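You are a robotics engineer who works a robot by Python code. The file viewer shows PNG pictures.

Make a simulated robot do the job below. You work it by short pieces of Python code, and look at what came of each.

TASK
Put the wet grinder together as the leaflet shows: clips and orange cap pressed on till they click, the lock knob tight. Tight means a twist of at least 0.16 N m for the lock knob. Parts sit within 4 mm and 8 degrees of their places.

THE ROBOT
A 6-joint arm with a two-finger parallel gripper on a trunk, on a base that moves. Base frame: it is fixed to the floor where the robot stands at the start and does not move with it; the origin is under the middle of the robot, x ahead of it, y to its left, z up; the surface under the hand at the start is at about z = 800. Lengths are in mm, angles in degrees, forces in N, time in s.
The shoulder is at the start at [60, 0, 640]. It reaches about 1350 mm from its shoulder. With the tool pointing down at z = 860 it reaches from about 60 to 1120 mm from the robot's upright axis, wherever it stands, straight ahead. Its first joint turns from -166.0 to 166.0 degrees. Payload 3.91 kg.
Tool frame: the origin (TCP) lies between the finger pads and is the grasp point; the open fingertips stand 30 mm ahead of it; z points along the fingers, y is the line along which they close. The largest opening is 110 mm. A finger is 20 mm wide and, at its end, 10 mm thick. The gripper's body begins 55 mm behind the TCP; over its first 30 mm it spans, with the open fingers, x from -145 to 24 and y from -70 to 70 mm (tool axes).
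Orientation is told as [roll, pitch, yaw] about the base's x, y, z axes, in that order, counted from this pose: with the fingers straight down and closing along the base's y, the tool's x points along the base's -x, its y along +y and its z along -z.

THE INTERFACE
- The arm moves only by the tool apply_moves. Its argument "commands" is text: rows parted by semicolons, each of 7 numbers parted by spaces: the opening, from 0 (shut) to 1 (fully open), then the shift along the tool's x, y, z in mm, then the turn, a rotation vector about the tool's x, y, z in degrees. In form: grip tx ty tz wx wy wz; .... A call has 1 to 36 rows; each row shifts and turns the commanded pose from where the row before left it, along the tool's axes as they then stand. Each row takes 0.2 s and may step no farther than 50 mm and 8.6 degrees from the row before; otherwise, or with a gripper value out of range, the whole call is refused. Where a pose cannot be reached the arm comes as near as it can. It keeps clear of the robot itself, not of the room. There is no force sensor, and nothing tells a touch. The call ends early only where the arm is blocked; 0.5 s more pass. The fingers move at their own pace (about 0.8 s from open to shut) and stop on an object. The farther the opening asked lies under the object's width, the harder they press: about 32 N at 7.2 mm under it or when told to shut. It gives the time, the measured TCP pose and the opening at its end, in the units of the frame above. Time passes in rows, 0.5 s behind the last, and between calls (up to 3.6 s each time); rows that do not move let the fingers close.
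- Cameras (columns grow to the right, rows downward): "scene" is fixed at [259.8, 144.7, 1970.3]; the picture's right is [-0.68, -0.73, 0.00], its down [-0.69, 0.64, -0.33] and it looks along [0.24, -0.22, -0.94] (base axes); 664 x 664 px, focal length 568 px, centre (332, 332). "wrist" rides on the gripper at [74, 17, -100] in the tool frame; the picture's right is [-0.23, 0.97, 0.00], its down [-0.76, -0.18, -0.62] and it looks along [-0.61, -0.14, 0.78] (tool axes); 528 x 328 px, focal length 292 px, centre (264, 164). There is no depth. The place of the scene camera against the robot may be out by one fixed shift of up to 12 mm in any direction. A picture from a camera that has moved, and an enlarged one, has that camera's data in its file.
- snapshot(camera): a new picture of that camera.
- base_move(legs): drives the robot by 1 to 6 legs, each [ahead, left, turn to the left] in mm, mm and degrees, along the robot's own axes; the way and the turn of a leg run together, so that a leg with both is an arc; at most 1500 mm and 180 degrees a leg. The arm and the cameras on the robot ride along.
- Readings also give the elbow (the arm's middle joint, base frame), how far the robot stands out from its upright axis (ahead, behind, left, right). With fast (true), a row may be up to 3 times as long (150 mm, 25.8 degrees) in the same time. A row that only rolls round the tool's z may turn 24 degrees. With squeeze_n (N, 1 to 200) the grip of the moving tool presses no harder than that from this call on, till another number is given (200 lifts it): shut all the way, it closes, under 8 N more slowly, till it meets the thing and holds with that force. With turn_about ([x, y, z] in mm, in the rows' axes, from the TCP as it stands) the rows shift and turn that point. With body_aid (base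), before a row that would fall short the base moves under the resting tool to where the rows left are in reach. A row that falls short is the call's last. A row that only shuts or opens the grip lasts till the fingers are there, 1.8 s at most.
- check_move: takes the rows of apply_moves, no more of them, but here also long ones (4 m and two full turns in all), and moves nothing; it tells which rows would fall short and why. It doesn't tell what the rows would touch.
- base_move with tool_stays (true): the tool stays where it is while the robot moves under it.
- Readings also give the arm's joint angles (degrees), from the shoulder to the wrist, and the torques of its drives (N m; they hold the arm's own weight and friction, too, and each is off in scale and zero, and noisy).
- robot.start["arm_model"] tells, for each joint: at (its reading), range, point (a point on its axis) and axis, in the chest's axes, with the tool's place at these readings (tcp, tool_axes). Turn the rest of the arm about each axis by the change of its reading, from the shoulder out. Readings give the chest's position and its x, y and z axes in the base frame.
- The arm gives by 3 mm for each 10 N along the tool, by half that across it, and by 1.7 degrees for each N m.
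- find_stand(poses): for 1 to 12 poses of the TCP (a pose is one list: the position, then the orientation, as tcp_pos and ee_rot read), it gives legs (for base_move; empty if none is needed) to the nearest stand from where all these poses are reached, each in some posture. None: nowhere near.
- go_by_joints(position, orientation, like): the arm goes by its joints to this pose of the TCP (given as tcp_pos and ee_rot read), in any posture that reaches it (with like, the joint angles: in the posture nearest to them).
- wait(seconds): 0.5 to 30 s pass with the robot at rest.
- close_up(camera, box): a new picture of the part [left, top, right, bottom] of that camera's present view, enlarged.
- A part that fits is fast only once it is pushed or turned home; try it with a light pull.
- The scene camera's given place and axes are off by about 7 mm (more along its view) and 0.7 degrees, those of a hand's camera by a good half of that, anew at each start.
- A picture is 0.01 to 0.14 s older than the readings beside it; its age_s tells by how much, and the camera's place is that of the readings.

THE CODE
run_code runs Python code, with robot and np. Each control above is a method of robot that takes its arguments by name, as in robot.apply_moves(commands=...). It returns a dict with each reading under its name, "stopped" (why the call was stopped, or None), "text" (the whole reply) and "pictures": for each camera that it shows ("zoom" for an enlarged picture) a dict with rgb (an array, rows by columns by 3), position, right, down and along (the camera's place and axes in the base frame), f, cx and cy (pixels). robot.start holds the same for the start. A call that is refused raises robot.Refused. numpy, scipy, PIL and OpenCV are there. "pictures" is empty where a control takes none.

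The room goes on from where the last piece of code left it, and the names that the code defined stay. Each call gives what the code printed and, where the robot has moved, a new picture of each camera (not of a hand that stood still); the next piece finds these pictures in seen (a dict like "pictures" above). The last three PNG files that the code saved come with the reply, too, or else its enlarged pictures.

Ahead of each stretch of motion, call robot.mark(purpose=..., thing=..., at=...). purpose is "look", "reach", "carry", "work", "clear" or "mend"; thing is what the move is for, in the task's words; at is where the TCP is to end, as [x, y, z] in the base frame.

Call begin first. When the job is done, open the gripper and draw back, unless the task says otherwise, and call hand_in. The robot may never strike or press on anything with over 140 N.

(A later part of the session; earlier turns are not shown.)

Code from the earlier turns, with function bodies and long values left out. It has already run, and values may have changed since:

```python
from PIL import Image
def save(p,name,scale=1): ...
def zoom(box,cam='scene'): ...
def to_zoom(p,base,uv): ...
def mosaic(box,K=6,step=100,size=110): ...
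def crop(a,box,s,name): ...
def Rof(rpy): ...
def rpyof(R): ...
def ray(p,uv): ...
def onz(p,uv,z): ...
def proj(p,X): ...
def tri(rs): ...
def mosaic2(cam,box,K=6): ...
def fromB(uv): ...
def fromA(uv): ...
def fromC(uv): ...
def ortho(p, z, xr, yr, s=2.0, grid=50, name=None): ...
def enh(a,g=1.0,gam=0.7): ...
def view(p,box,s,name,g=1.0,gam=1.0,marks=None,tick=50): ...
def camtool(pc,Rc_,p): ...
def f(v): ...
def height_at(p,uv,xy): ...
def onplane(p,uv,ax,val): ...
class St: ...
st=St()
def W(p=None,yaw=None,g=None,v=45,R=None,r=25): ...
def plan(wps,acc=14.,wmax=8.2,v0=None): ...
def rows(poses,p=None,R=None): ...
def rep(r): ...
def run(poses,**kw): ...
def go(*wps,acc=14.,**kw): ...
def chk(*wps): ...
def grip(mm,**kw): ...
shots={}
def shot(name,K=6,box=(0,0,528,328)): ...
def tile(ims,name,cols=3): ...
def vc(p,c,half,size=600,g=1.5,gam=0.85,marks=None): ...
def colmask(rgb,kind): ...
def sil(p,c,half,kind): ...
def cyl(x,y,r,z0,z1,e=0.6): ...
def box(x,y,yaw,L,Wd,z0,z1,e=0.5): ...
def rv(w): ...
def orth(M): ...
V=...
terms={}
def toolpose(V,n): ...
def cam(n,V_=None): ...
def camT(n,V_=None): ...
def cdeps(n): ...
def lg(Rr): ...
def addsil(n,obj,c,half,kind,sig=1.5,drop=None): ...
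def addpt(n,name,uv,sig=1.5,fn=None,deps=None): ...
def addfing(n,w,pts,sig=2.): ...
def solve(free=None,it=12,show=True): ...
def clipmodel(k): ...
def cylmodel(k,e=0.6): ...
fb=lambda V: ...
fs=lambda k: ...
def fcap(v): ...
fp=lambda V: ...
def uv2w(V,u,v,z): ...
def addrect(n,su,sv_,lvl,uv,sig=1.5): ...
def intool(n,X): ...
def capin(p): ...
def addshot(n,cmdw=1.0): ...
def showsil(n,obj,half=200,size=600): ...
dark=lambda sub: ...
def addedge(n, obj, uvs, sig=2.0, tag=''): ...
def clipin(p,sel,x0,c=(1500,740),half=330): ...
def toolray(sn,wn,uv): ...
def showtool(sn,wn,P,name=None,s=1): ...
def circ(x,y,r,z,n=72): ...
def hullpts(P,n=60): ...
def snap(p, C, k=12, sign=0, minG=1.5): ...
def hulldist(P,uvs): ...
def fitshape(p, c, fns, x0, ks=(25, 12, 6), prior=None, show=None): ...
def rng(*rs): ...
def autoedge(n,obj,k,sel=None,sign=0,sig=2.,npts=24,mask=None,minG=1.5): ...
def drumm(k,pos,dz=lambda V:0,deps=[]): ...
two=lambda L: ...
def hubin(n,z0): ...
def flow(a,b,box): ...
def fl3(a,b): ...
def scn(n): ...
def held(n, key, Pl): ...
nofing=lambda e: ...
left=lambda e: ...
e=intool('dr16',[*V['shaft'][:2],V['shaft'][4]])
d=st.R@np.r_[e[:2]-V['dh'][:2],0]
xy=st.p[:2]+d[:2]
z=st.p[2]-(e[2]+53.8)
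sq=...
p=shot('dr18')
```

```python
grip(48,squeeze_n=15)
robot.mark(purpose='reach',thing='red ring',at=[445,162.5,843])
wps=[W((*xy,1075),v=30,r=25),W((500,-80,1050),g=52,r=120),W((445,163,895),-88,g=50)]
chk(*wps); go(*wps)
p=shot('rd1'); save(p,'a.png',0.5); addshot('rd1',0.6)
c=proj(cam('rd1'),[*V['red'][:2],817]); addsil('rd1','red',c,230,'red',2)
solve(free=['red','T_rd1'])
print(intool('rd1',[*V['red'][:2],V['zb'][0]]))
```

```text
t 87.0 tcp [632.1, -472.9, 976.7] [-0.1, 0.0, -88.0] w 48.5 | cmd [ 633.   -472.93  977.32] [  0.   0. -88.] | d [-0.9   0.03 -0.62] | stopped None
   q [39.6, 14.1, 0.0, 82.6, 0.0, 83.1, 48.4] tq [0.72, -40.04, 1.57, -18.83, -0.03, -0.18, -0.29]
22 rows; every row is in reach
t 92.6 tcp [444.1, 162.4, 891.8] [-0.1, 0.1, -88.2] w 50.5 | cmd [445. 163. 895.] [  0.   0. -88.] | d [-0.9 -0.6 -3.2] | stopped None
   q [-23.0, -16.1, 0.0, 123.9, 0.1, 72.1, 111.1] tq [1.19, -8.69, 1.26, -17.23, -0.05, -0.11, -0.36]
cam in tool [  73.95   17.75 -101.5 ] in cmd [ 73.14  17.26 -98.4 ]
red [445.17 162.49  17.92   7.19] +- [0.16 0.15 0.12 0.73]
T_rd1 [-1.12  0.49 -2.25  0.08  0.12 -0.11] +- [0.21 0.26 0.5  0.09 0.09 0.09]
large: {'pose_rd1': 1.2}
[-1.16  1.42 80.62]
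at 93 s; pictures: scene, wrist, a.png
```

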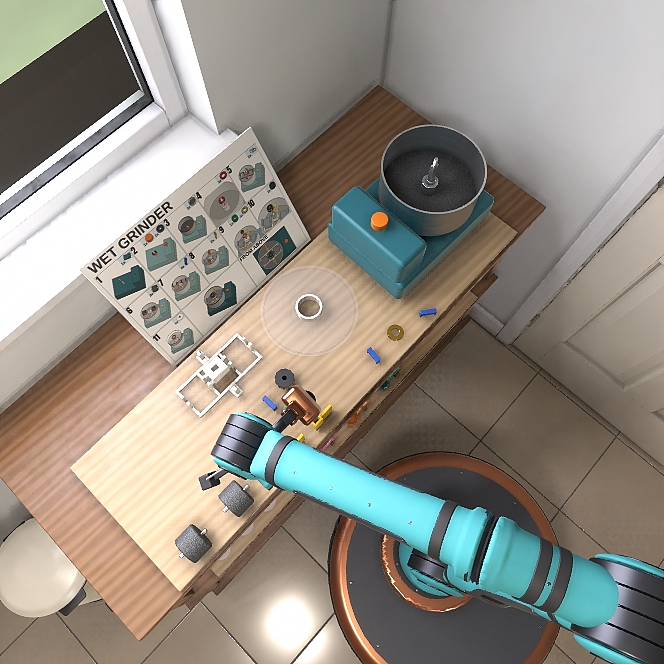

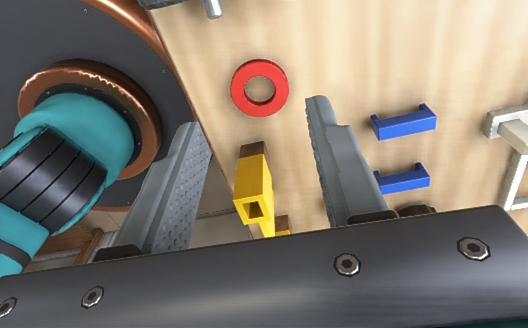

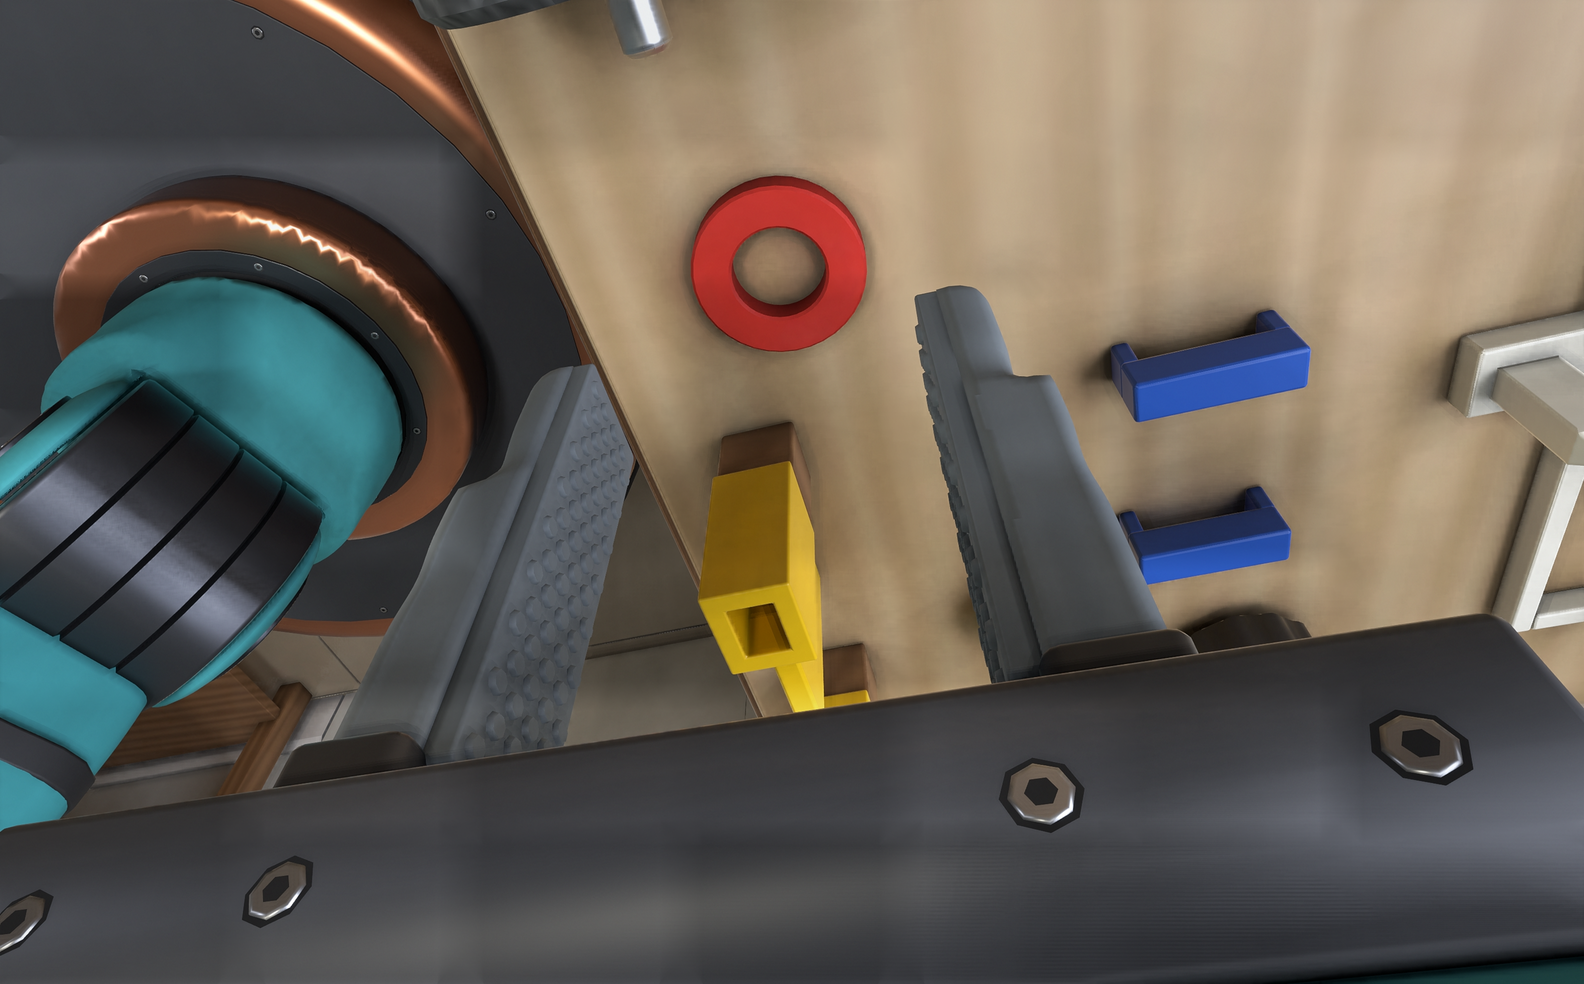

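```python
addsil('rd1','clipD',(2420,730),230,'blue',2.5);addsil('rd1','clipC',(2410,1070),190,'blue',2.5,drop=lambda a:(a>100)&(a<215))
addsil('S0','clipC',fromA((597,499)),56,'blue',1)
solve(show=['red','T_rd1','clipC','clipD','zb','clipdim'])
e=intool('rd1',[*V['red'][:2],V['zb'][0]]);print(e)
d=st.R@np.r_[e[:2],0]; xy=st.p[:2]+d[:2]; z=st.p[2]-(e[2]-30.3)
go(W((*xy,z+15),g=47,v=18),W((*xy,z),g=46,v=7))
grip(0,squeeze_n=14)
p=shot('rd2',box=(150,40,370,220))
def ringin(n,r,h,z0=30.3,rb=None):
    fns=[(lambda v:cyl(v[0],v[1],r,v[2]-h,v[2],0.4),rng((205,335),(35,145)),0)]
    return fitshape(shots[n],camT(n),fns,[0,0,z0],ks=(25,12,6,4))
vr,E=ringin('rd2',V['red'][2],V['red'][3])
view(p,(0,0,1320,1080),0.7,'a.png',1.2,0.9,E[0],0);
```

```text
zb [812.16] +- [0.77]
clipdim [34.38  9.49 18.15] +- [0.12 0.11 0.22]
red [445.33 162.13  17.9    7.47] +- [0.28 0.29 0.11 0.61]
clipC [535.84  74.68   4.8 ] +- [0.29 0.29 0.57]
clipD [531.96 124.85   4.29] +- [0.27 0.28 0.46]
T_rd1 [-0.97  0.28 -1.86  0.03  0.1  -0.07] +- [0.28 0.3  0.35 0.09 0.09 0.08]
large: {'pt_pin_w0': 1.6, 'pt_rect1-10_pin1': 1.0, 'pt_rect-110_S0': 1.3, 'fing_cap2': 1.1, 'pose_br1': 1.2, 'sil_clipB_br3': 1.1, 'pose_dr1': 1.2, 'edge_dhhf_dr15': 1.9, 'pt_rect-111_dr18': 1.1, 'sil_clipC_S0': 1.8, 'pose_rd1': 1.0}
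[-1.24  1.39 80.97]
t 94.1 tcp [446.3, 162.3, 843.2] [0.1, -0.3, -88.2] w 46.3 | cmd [446.44 161.81 844.33] [  0.   0. -88.] | d [-0.14  0.49 -1.13] | stopped None
   q [-22.9, -14.5, 0.0, 128.0, -0.4, 66.4, 111.2] tq [0.4, -10.27, 1.44, -16.8, -0.12, -0.14, -0.36]
t 95.2 tcp [446.6, 162.2, 843.4] [0.0, -0.2, -88.1] w 33.9 | cmd [446.44 161.81 844.33] [  0.   0. -88.] | d [ 0.16  0.39 -0.93] | stopped None
   q [-22.9, -14.3, 0.0, 127.9, -0.3, 66.6, 111.1] tq [1.35, -8.92, 1.37, -16.36, -0.13, -0.2, -0.45]
cam in tool [ 73.9   17.87 -99.76] in cmd [ 74.6   18.18 -98.57]
fit [-0.92 -0.01 32.01] med res 0.77 n 40
at 95 s; pictures: scene, wrist, a.png
```

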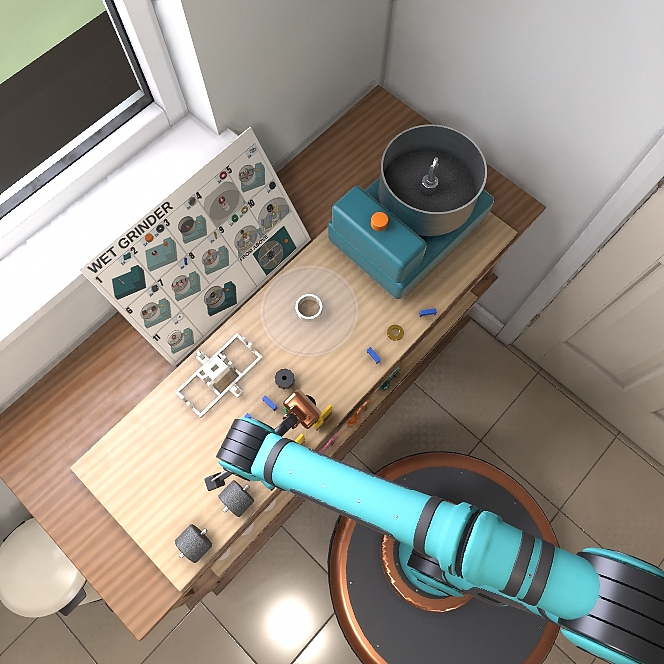

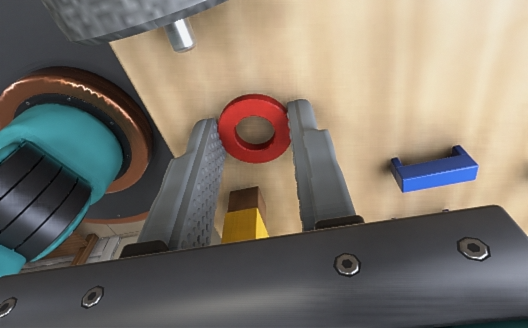

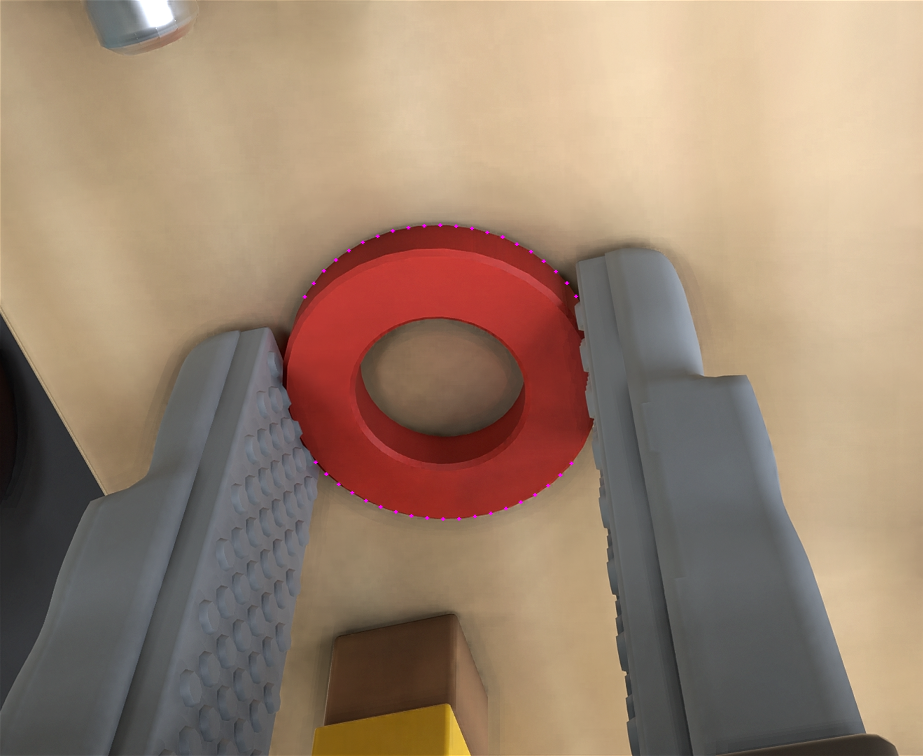

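```python
robot.mark(purpose='carry',thing='red ring',at=[631.8,-471.5,986])
go(W((*xy,905),v=25,r=35),W((505,50,965),v=35),acc=10)
p=shot('rd3',box=(150,40,370,220)); vr,E=ringin('rd3',V['red'][2],V['red'][3],32)
view(p,(0,0,1320,1080),0.5,'a.png',1.2,0.9,E[0],0);
```

```text
t 97.6 tcp [504.8, 48.9, 963.7] [0.0, -0.1, -88.1] w 33.9 | cmd [505.  50. 965.] [  0.   0. -88.] | d [-0.2 -1.1 -1.3] | stopped None
   q [-6.4, -14.2, 0.0, 114.9, -0.2, 79.3, 94.5] tq [0.64, -10.45, 0.76, -19.03, -0.25, -0.34, -0.19]
cam in tool [  72.91   16.73 -100.83] in cmd [ 71.96  16.62 -99.4 ]
fit [-0.96 -0.04 32.1 ] med res 0.76 n 40
at 98 s; pictures: scene, wrist, a.png
```

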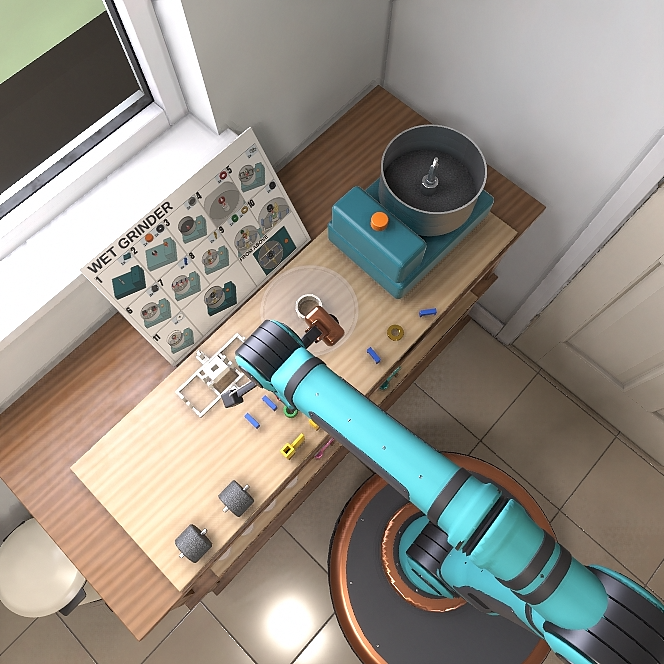

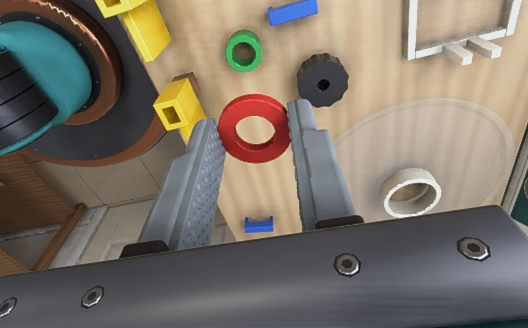

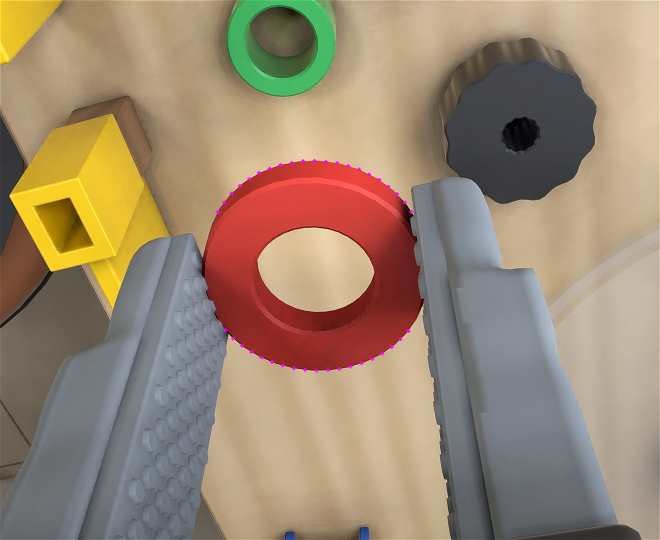

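```python
p=shot('rd3f'); addshot('rd3f',0.6); save(p,'b.png',0.5)
wps=[W((590,-250,1095),r=100),W((632.3,-471.3,1100))]
chk(*wps); go(*wps,acc=12)
p=shot('rd4'); addshot('rd4',0.6)
vr,E=ringin('rd4',V['red'][2],V['red'][3],32)
P=[uv2w(V,su*V['rect'][1],sv_*V['rect'][2],zz) for su,sv_ in[(1,1),(-1,1)] for zz in(V['shaft'][3],V['rect'][3])]
mk=np.r_[proj(cam('rd4'),P),E[0]]; print(mk[:4])
Image.fromarray(vc(p,(1540,540),460,1100,marks=mk)).save('a.png')
```

```text
cam in tool [  72.91   16.73 -100.83] in cmd [ 71.96  16.62 -99.4 ]
16 rows; every row is in reach
t 102.3 tcp [630.6, -468.4, 1100.4] [-0.1, -0.1, -88.2] w 33.9 | cmd [ 632.3 -471.3 1100. ] [  0.   0. -88.] | d [-1.7  2.9  0.4] | stopped None
   q [39.5, 14.7, 0.0, 68.9, -0.1, 96.1, 48.6] tq [0.26, -38.91, 2.0, -18.18, -0.03, -0.32, -0.36]
cam in tool [ 71.59  18.19 -99.16] in cmd [ 74.65  17.02 -99.4 ]
fit [-0.89 -0.02 32.  ] med res 0.98 n 40
[[1568.46  277.93]
 [1564.32  408.58]
 [1501.46  294.52]
 [1484.23  427.53]]
crop origin (1080, 80) scale 1.1956521739130435
at 102 s; pictures: scene, wrist, b.png, a.png
```

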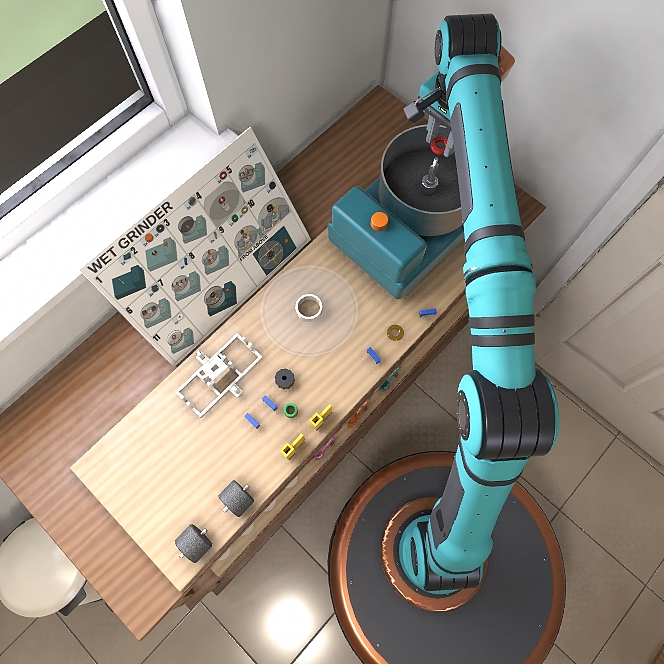

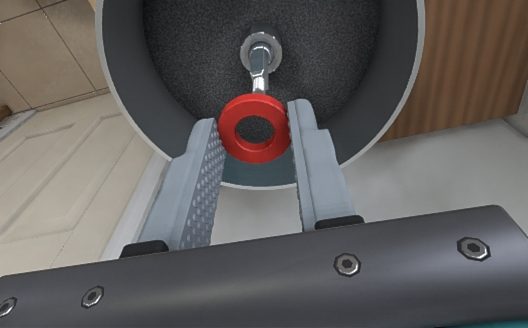

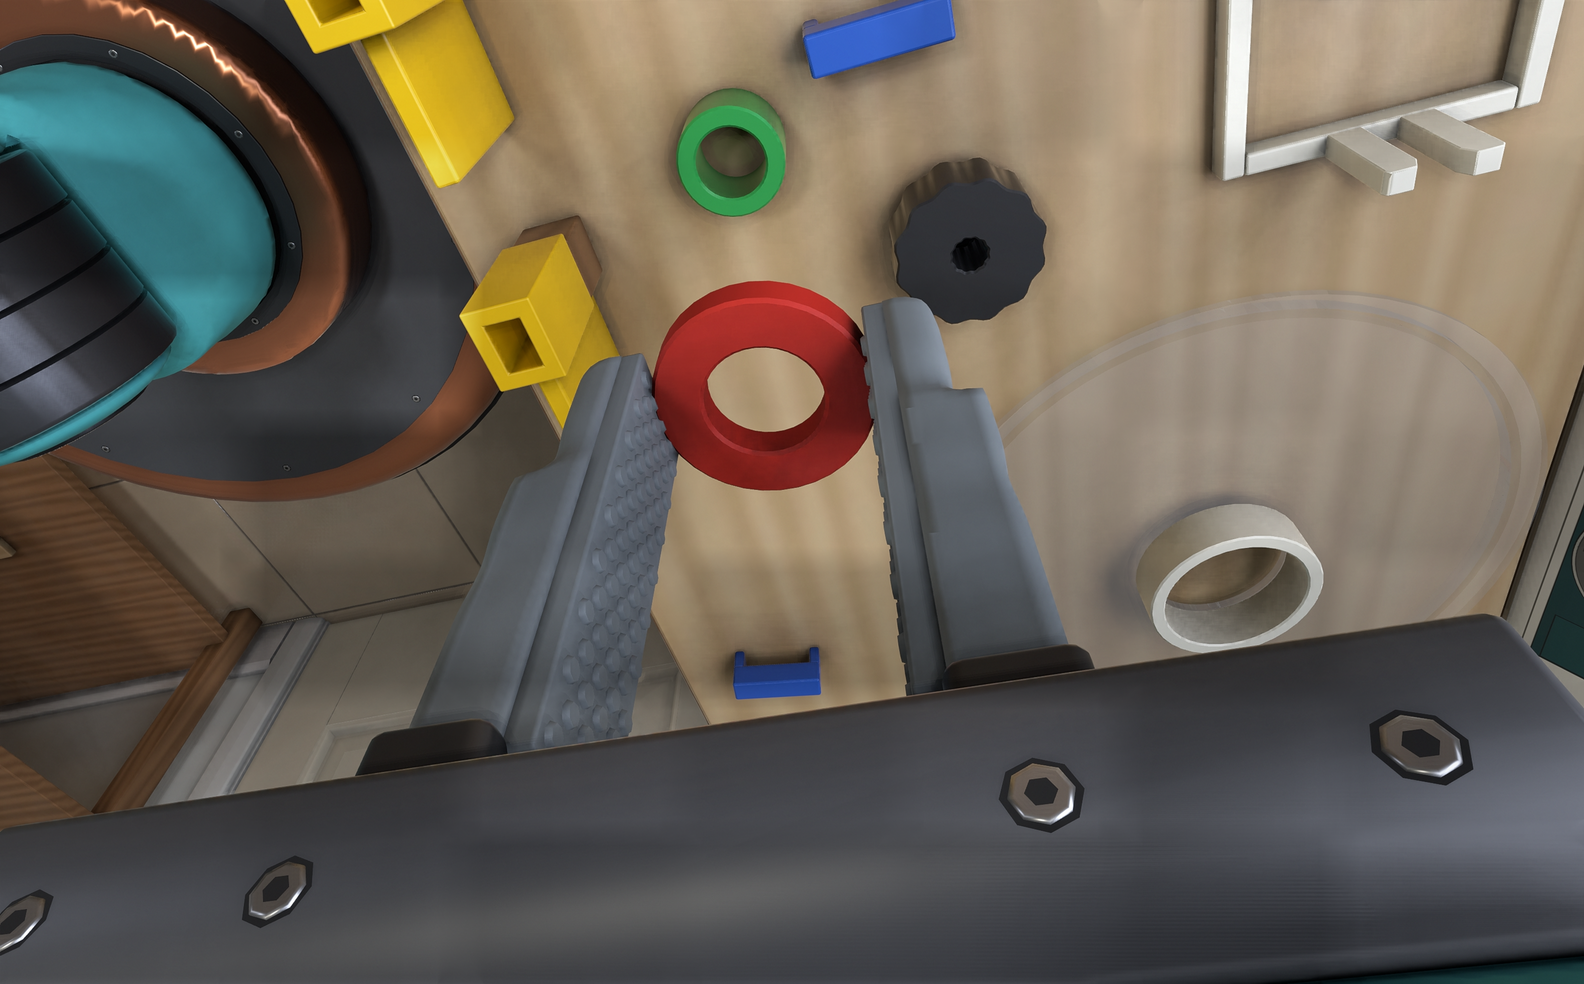

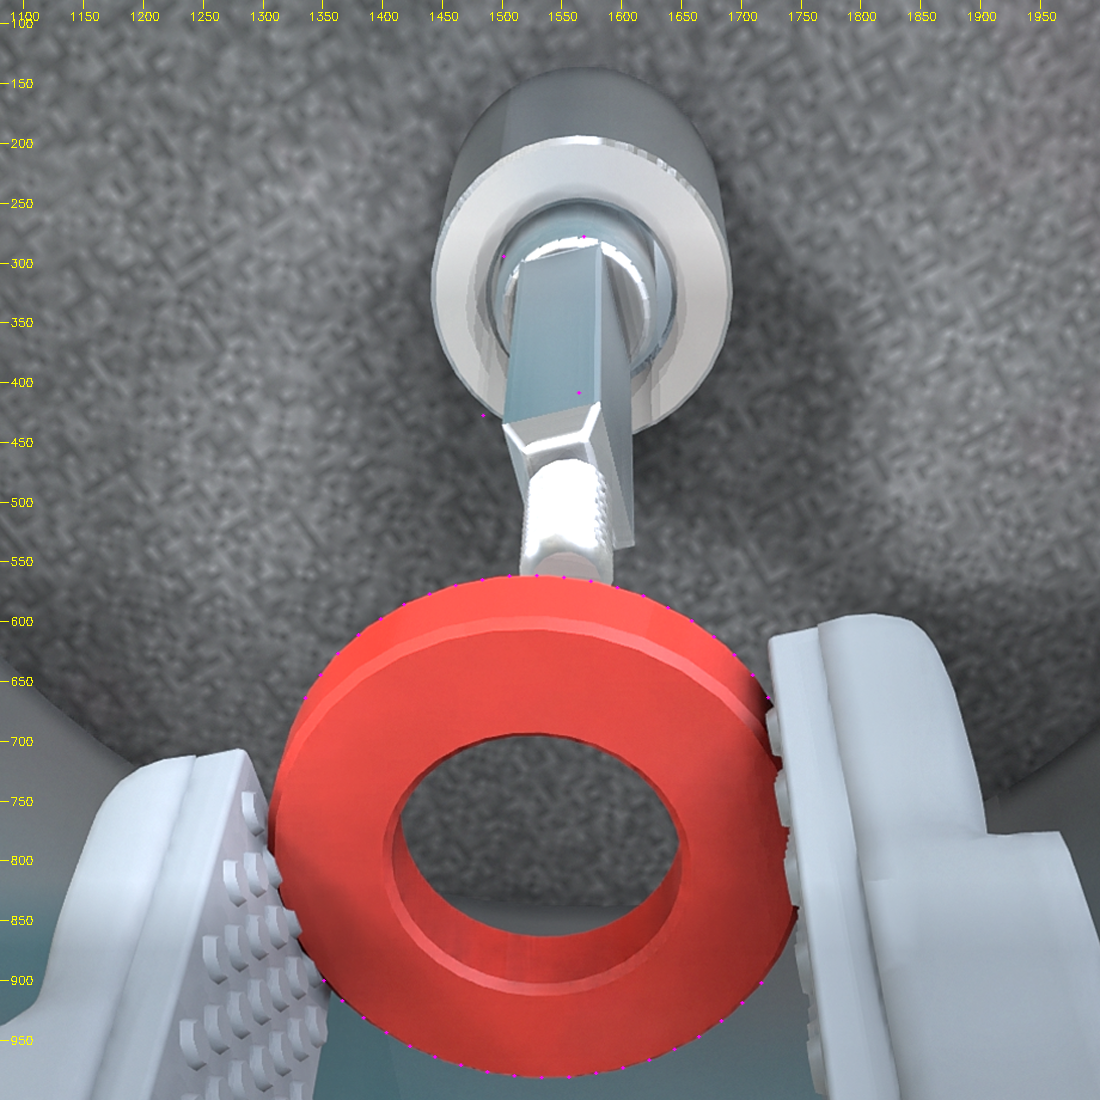

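```python
addrect('rd4',1,1,0,(1582,283),2);addrect('rd4',1,1,1,(1581,415),2);addrect('rd4',-1,1,0,(1516.5,298.5),2);addrect('rd4',-1,1,1,(1500.5,434),2);addrect('rd4',1,-1,1,(1610,536),2)
solve(free=['T_rd4'])
nofg=lambda e:~((e[:,0]>1000)&(e[:,0]<2100)&(e[:,1]>560))
autoedge('rd4','dsho',6,rng((130,50)),0,1.5);autoedge('rd4','dsro',10,None,0,2.5,mask=nofg);autoedge('rd4','dsri',10,None,1,2.5,mask=nofg)
solve(free=['T_rd4','dseat'])
e=intool('rd4',[*V['shaft'][:2],V['drum'][4]+V['dseat'][2]]);print(e,vr)
d=st.R@np.r_[e[:2]-vr[:2],0]; xy=st.p[:2]+d[:2]; z=st.p[2]-(e[2]-vr[2]); print(xy,z)
go(W((*xy,1070),v=20),W((*xy,1047),v=14),W((*xy,1036),v=7),W((*xy,z+14),v=18),W((*xy,z+0.3),v=5))
p=shot('rd5',box=(150,40,370,220)); vr2,E=ringin('rd5',V['red'][2],V['red'][3],32)
view(p,(0,0,1320,1080),0.7,'a.png',1.2,0.9,None,0);
```

```text
T_rd4 [-1.42  0.91 -0.35 -0.03  0.1  -0.09] +- [0.18 0.22 0.45 0.08 0.08 0.09]
large: {'pose_rd4': 1.0}
dseat [ 632.35 -471.33   91.59] +- [0.06 0.08 0.13]
T_rd4 [-1.4   1.06  0.1   0.07  0.07 -0.09] +- [0.17 0.19 0.18 0.08 0.07 0.09]
large: {'pose_rd4': 1.1, 'pt_rect-110_rd4': 1.2}
[ -1.5    1.   145.63] [-0.89 -0.02 32.  ]
[ 633.33 -471.87] 986.365520547143
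t 104.9 tcp [633.3, -471.5, 986.8] [-0.1, -0.1, -88.2] w 33.9 | cmd [ 633.33 -471.87  986.67] [  0.   0. -88.] | d [-0.03  0.37  0.13] | stopped None
   q [39.5, 14.0, 0.0, 81.8, -0.1, 84.1, 48.6] tq [0.79, -38.01, 0.98, -17.89, -0.17, -0.48, -0.29]
cam in tool [  73.55   16.15 -100.46] in cmd [  74.04   16.56 -100.43]
fit [-0.81 -0.04 31.76] med res 1.04 n 32
at 105 s; pictures: scene, wrist, a.png
```

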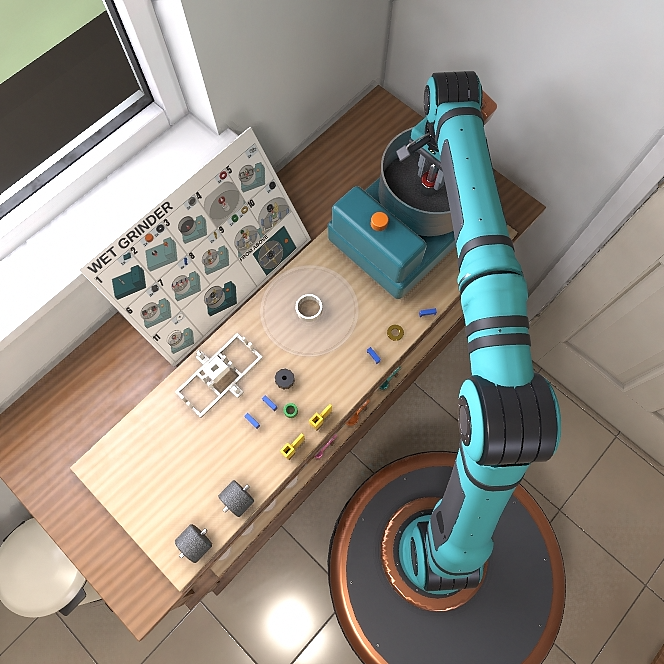

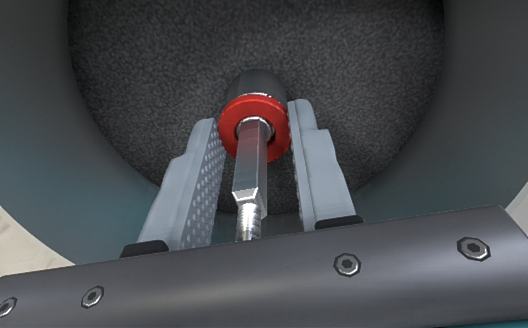

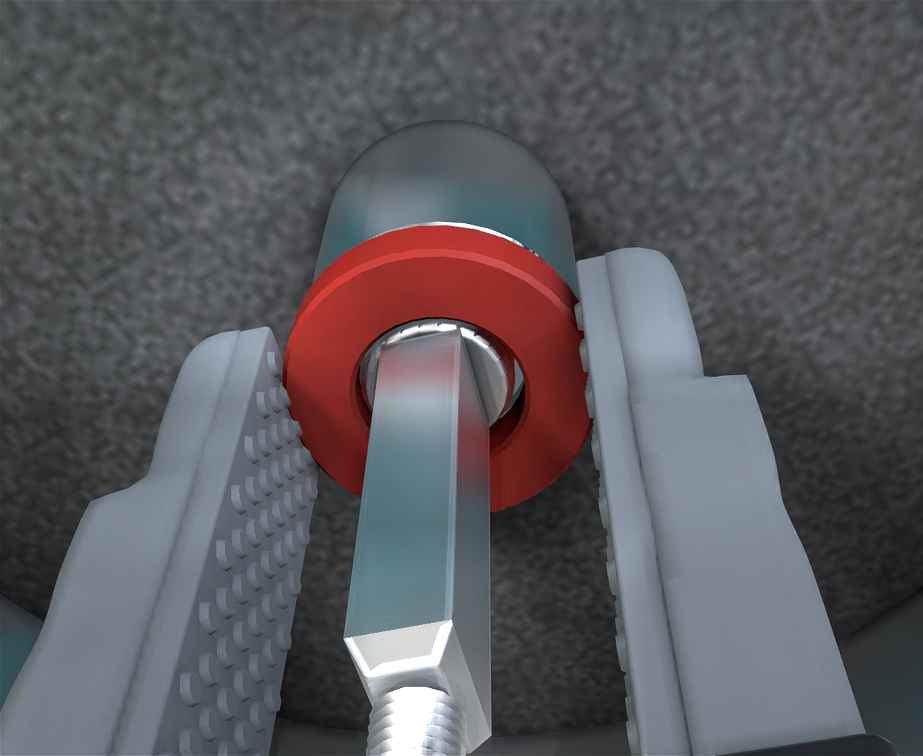

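```python
s4=lambda u:np.array(u)/2.6+40
# frame: a0 half width, b0 half length, zr rail top, hb block half, zt block top, zu block underside, ha/hh hole halves,
# pa post offset, bi, bo post rows, zp post top, ga peg offset, zg peg top
FN=dict(a0=38,b0=88,zr=6,hb=20,zt=52,zu=30,ha=6,hh=8,pa=9,bi=29,bo=85,zp=40,ga=53,zg=36)
FK=list(FN); V['fdim']=np.array([FN[k] for k in FK],float); V['fr0']=np.array([650,112,3.7])
def F(V,k): return V['fdim'][FK.index(k)]
def loc(pose,z0,P):
    P=np.asarray(P,float); c,s=np.cos(np.radians(pose[2])),np.sin(np.radians(pose[2]))
    return np.stack([pose[0]+c*P[...,0]-s*P[...,1],pose[1]+s*P[...,0]+c*P[...,1],z0+P[...,2]],-1)
FP=dict(bt=('hb','hb','zt'),bu=('hb','hb','zu'),ho=('ha','hh','zt'),rl=('a0','b0','zr'),pi=('pa','bi','zp'),po=('pa','bo','zp'),pg=('ga','hb','zg'))
def fpt(V,kind,sa,sb): k=FP[kind]; return np.array([sa*F(V,k[0]),sb*F(V,k[1]),F(V,k[2])])
def addf(n,kind,sa,sb,uv,sig=1.2,where='fr0'):
    if where=='fr0': addpt(n,'f%s%d%d'%(kind,sa,sb),uv,sig,lambda V:loc(V['fr0'],V['zb'][0],fpt(V,kind,sa,sb)),['fr0','fdim','zb'])
    else: addpt(n,'f%s%d%d'%(kind,sa,sb),uv,sig,lambda V:loc(V[where],V[where][3],fpt(V,kind,sa,sb)),[where,'fdim'])
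for a in [('bt',1,-1,(704,428)),('bt',-1,-1,(871,587)),('bt',-1,1,(649,801)),('bt',1,1,(481,642)),('ho',1,-1,(692,548)),('ho',-1,-1,(743,600)),('ho',-1,1,(659,680)),('ho',1,1,(607,630)),
 ('bu',-1,-1,(907,644)),('bu',-1,1,(688,857)),('rl',1,-1,(1024,70)),('rl',-1,-1,(1416,436)),('rl',-1,1,(450,1383)),('rl',1,1,(54,988)),
 ('po',1,-1,(1125,148)),('po',-1,-1,(1223,240)),('pi',1,-1,(817,441)),('pi',-1,-1,(914,533)),('pi',1,1,(483,761)),('pi',-1,1,(578,854)),('po',1,1,(160,1070)),('po',-1,1,(256,1162)),('pg',1,0,(420,381)),('pg',-1,0,(984,926))]:
    addf('S4',*a[:3],s4(a[3]),0.8)
terms['fprior']=(lambda V:np.array([(F(V,'zr')-6)/0.7]),['fdim'])
addf('rd3f','po',-1,-1,(2803,360),3);addf('rd3f','po',1,-1,(2978,318),3);addf('rd3f','rl',-1,-1,(2446,362),3);addf('rd3f','rl',1,-1,(3078,204),4)
addsil('rd3f','green',(1464,305),170,'green',2)
V['clipA2']=np.array([462,-154,-6.]);clipmodel('clipA2');addsil('rd3f','clipA2',(1555,1350),110,'blue',2);addsil('rd3f','clipC',(1760,70),190,'blue',2,drop=lambda a:(a>195)&(a<345))
solve(free=['fdim','fr0','T_rd3f','green','clipA2'])
print(dict(zip(FK,V['fdim'].round(1))))
robot.mark(purpose='clear',thing='red ring',at=[*xy,1070])
grip(50)
fr=V['fr0']
robot.mark(purpose='reach',thing='roller frame',at=[fr[0],fr[1],878])
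wps=[W((*xy,1072),v=30,r=25),W((640,-150,1050),g=58,r=100),W((fr[0]+0.8,fr[1],945),fr[2]-90,g=58)]
chk(*wps); go(*wps)
p=shot('fr1'); save(p,'a.png',0.5); addshot('fr1',0.6)
```

```text
green [494.72  53.15  13.42  19.15] +- [0.14 0.16 0.12 0.92]
T_rd3f [ 0.23 -1.41 -2.06 -0.1   0.05 -0.12] +- [0.21 0.23 0.39 0.08 0.08 0.07]
fdim [38.66 88.78  6.72 18.02 52.83 33.11  4.95  7.45  9.25 29.89 86.04 37.38 54.21 36.05] +- [0.14 0.14 0.61 0.1  0.73 1.14 0.14 0.13 0.09 0.14 0.15 0.65 0.21 0.89]
fr0 [654.54 111.47   3.87] +- [0.23 0.06 0.06]
clipA2 [ 463.93 -152.06   -6.12] +- [0.38 0.59 1.26]
large: {'sil_green_S0': 1.2, 'pose_rd3f': 1.3, 'pt_fbt1-1_S4': 7.2, 'pt_fbt-1-1_S4': 7.2, 'pt_fbt-11_S4': 6.7, 'pt_fbt11_S4': 7.5, 'pt_fbu-1-1_S4': 3.3, 'pt_fbu-11_S4': 5.6, 'pt_fpo-1-1_S4': 1.2, 'pt_fpo-11_S4': 1.1, 'fprior': 1.0, 'pt_frl-1-1_rd3f': 1.0, 'sil_green_rd3f': 1.0}
{'a0': np.float64(38.7), 'b0': np.float64(88.8), 'zr': np.float64(6.7), 'hb': np.float64(18.0), 'zt': np.float64(52.8), 'zu': np.float64(33.1), 'ha': np.float64(4.9), 'hh': np.float64(7.5), 'pa': np.float64(9.2), 'bi': np.float64(29.9), 'bo': np.float64(86.0), 'zp': np.float64(37.4), 'ga': np.float64(54.2), 'zg': np.float64(36.0)}
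t 105.5 tcp [632.4, -471.8, 984.9] [-0.2, 0.0, -88.2] w 49.9 | cmd [ 633.33 -471.87  986.67] [  0.   0. -88.] | d [-0.93  0.07 -1.77] | stopped None
   q [39.5, 14.0, 0.0, 81.7, -0.1, 84.1, 48.6] tq [0.68, -39.8, 0.99, -18.25, -0.08, -0.38, -0.37]
20 rows; every row is in reach
t 110.7 tcp [654.8, 110.9, 943.6] [0.1, -0.2, -86.3] w 58.7 | cmd [655.34 111.47 945.  ] [  0.     0.   -86.13] | d [-0.54 -0.57 -1.4 ] | stopped None
   q [-10.7, 1.2, 0.0, 102.1, -0.3, 76.4, 97.0] tq [1.07, -26.4, 1.12, -18.79, -0.07, -0.08, -0.41]
cam in tool [  73.94   16.61 -101.53] in cmd [ 73.72  16.07 -99.9 ]
at 111 s; pictures: scene, wrist, a.png
```

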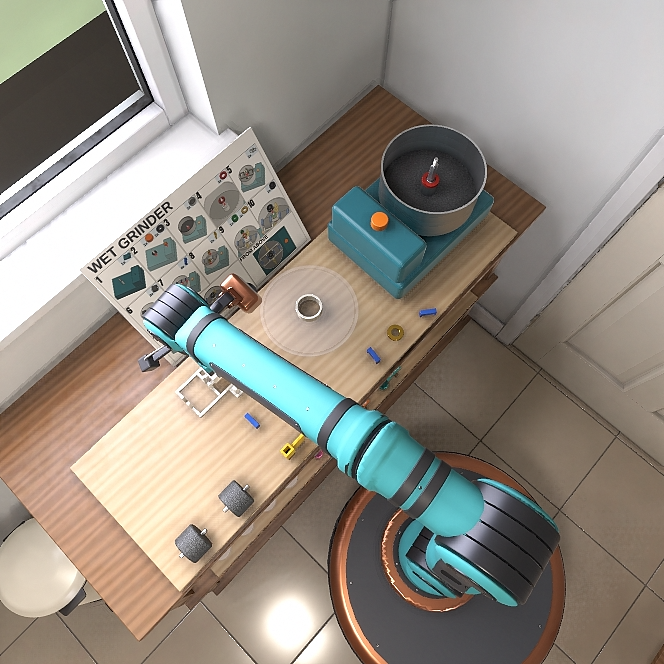

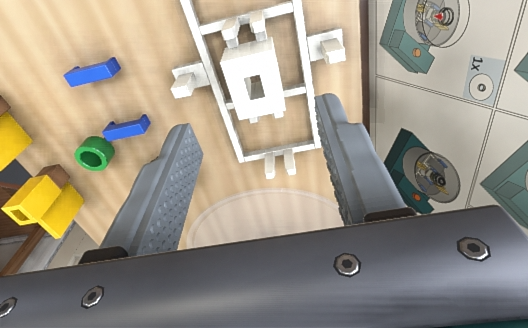

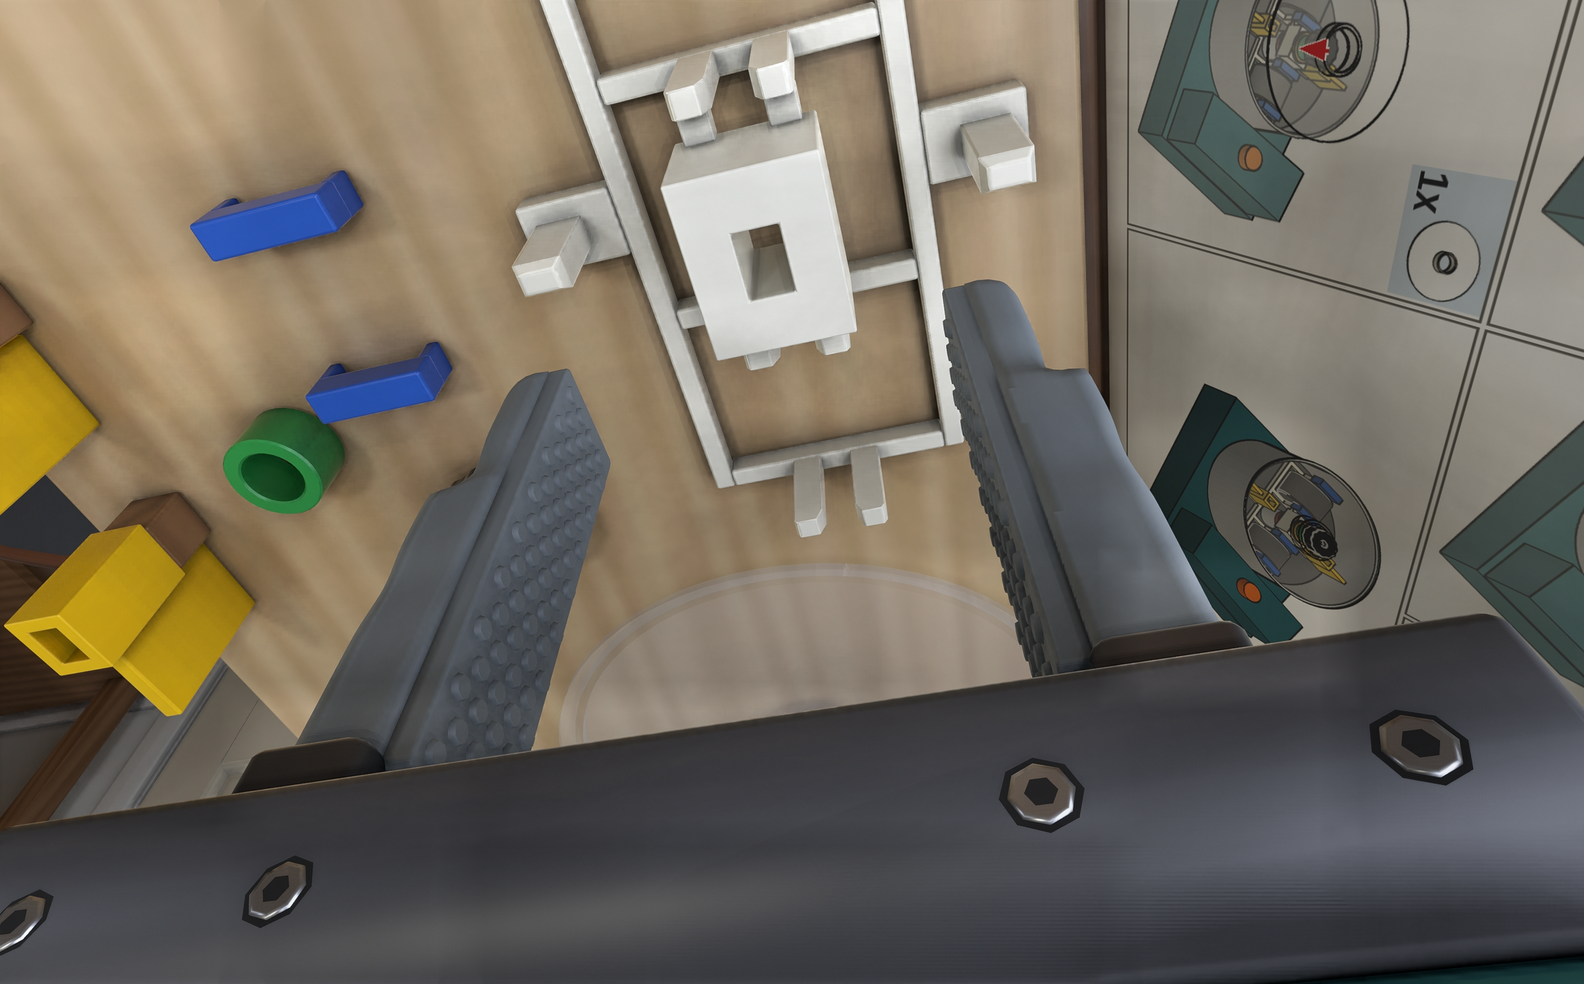

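```python
p=shots['fr1']
view(p,(1000,0,2100,760),1.65,'a.png',1.0,1.7,None,50);
view(p,(1400,780,1960,1100),2.5,'b.png',1.0,1.7,None,50);
```

```text
at 111 s; pictures: a.png, b.png
```

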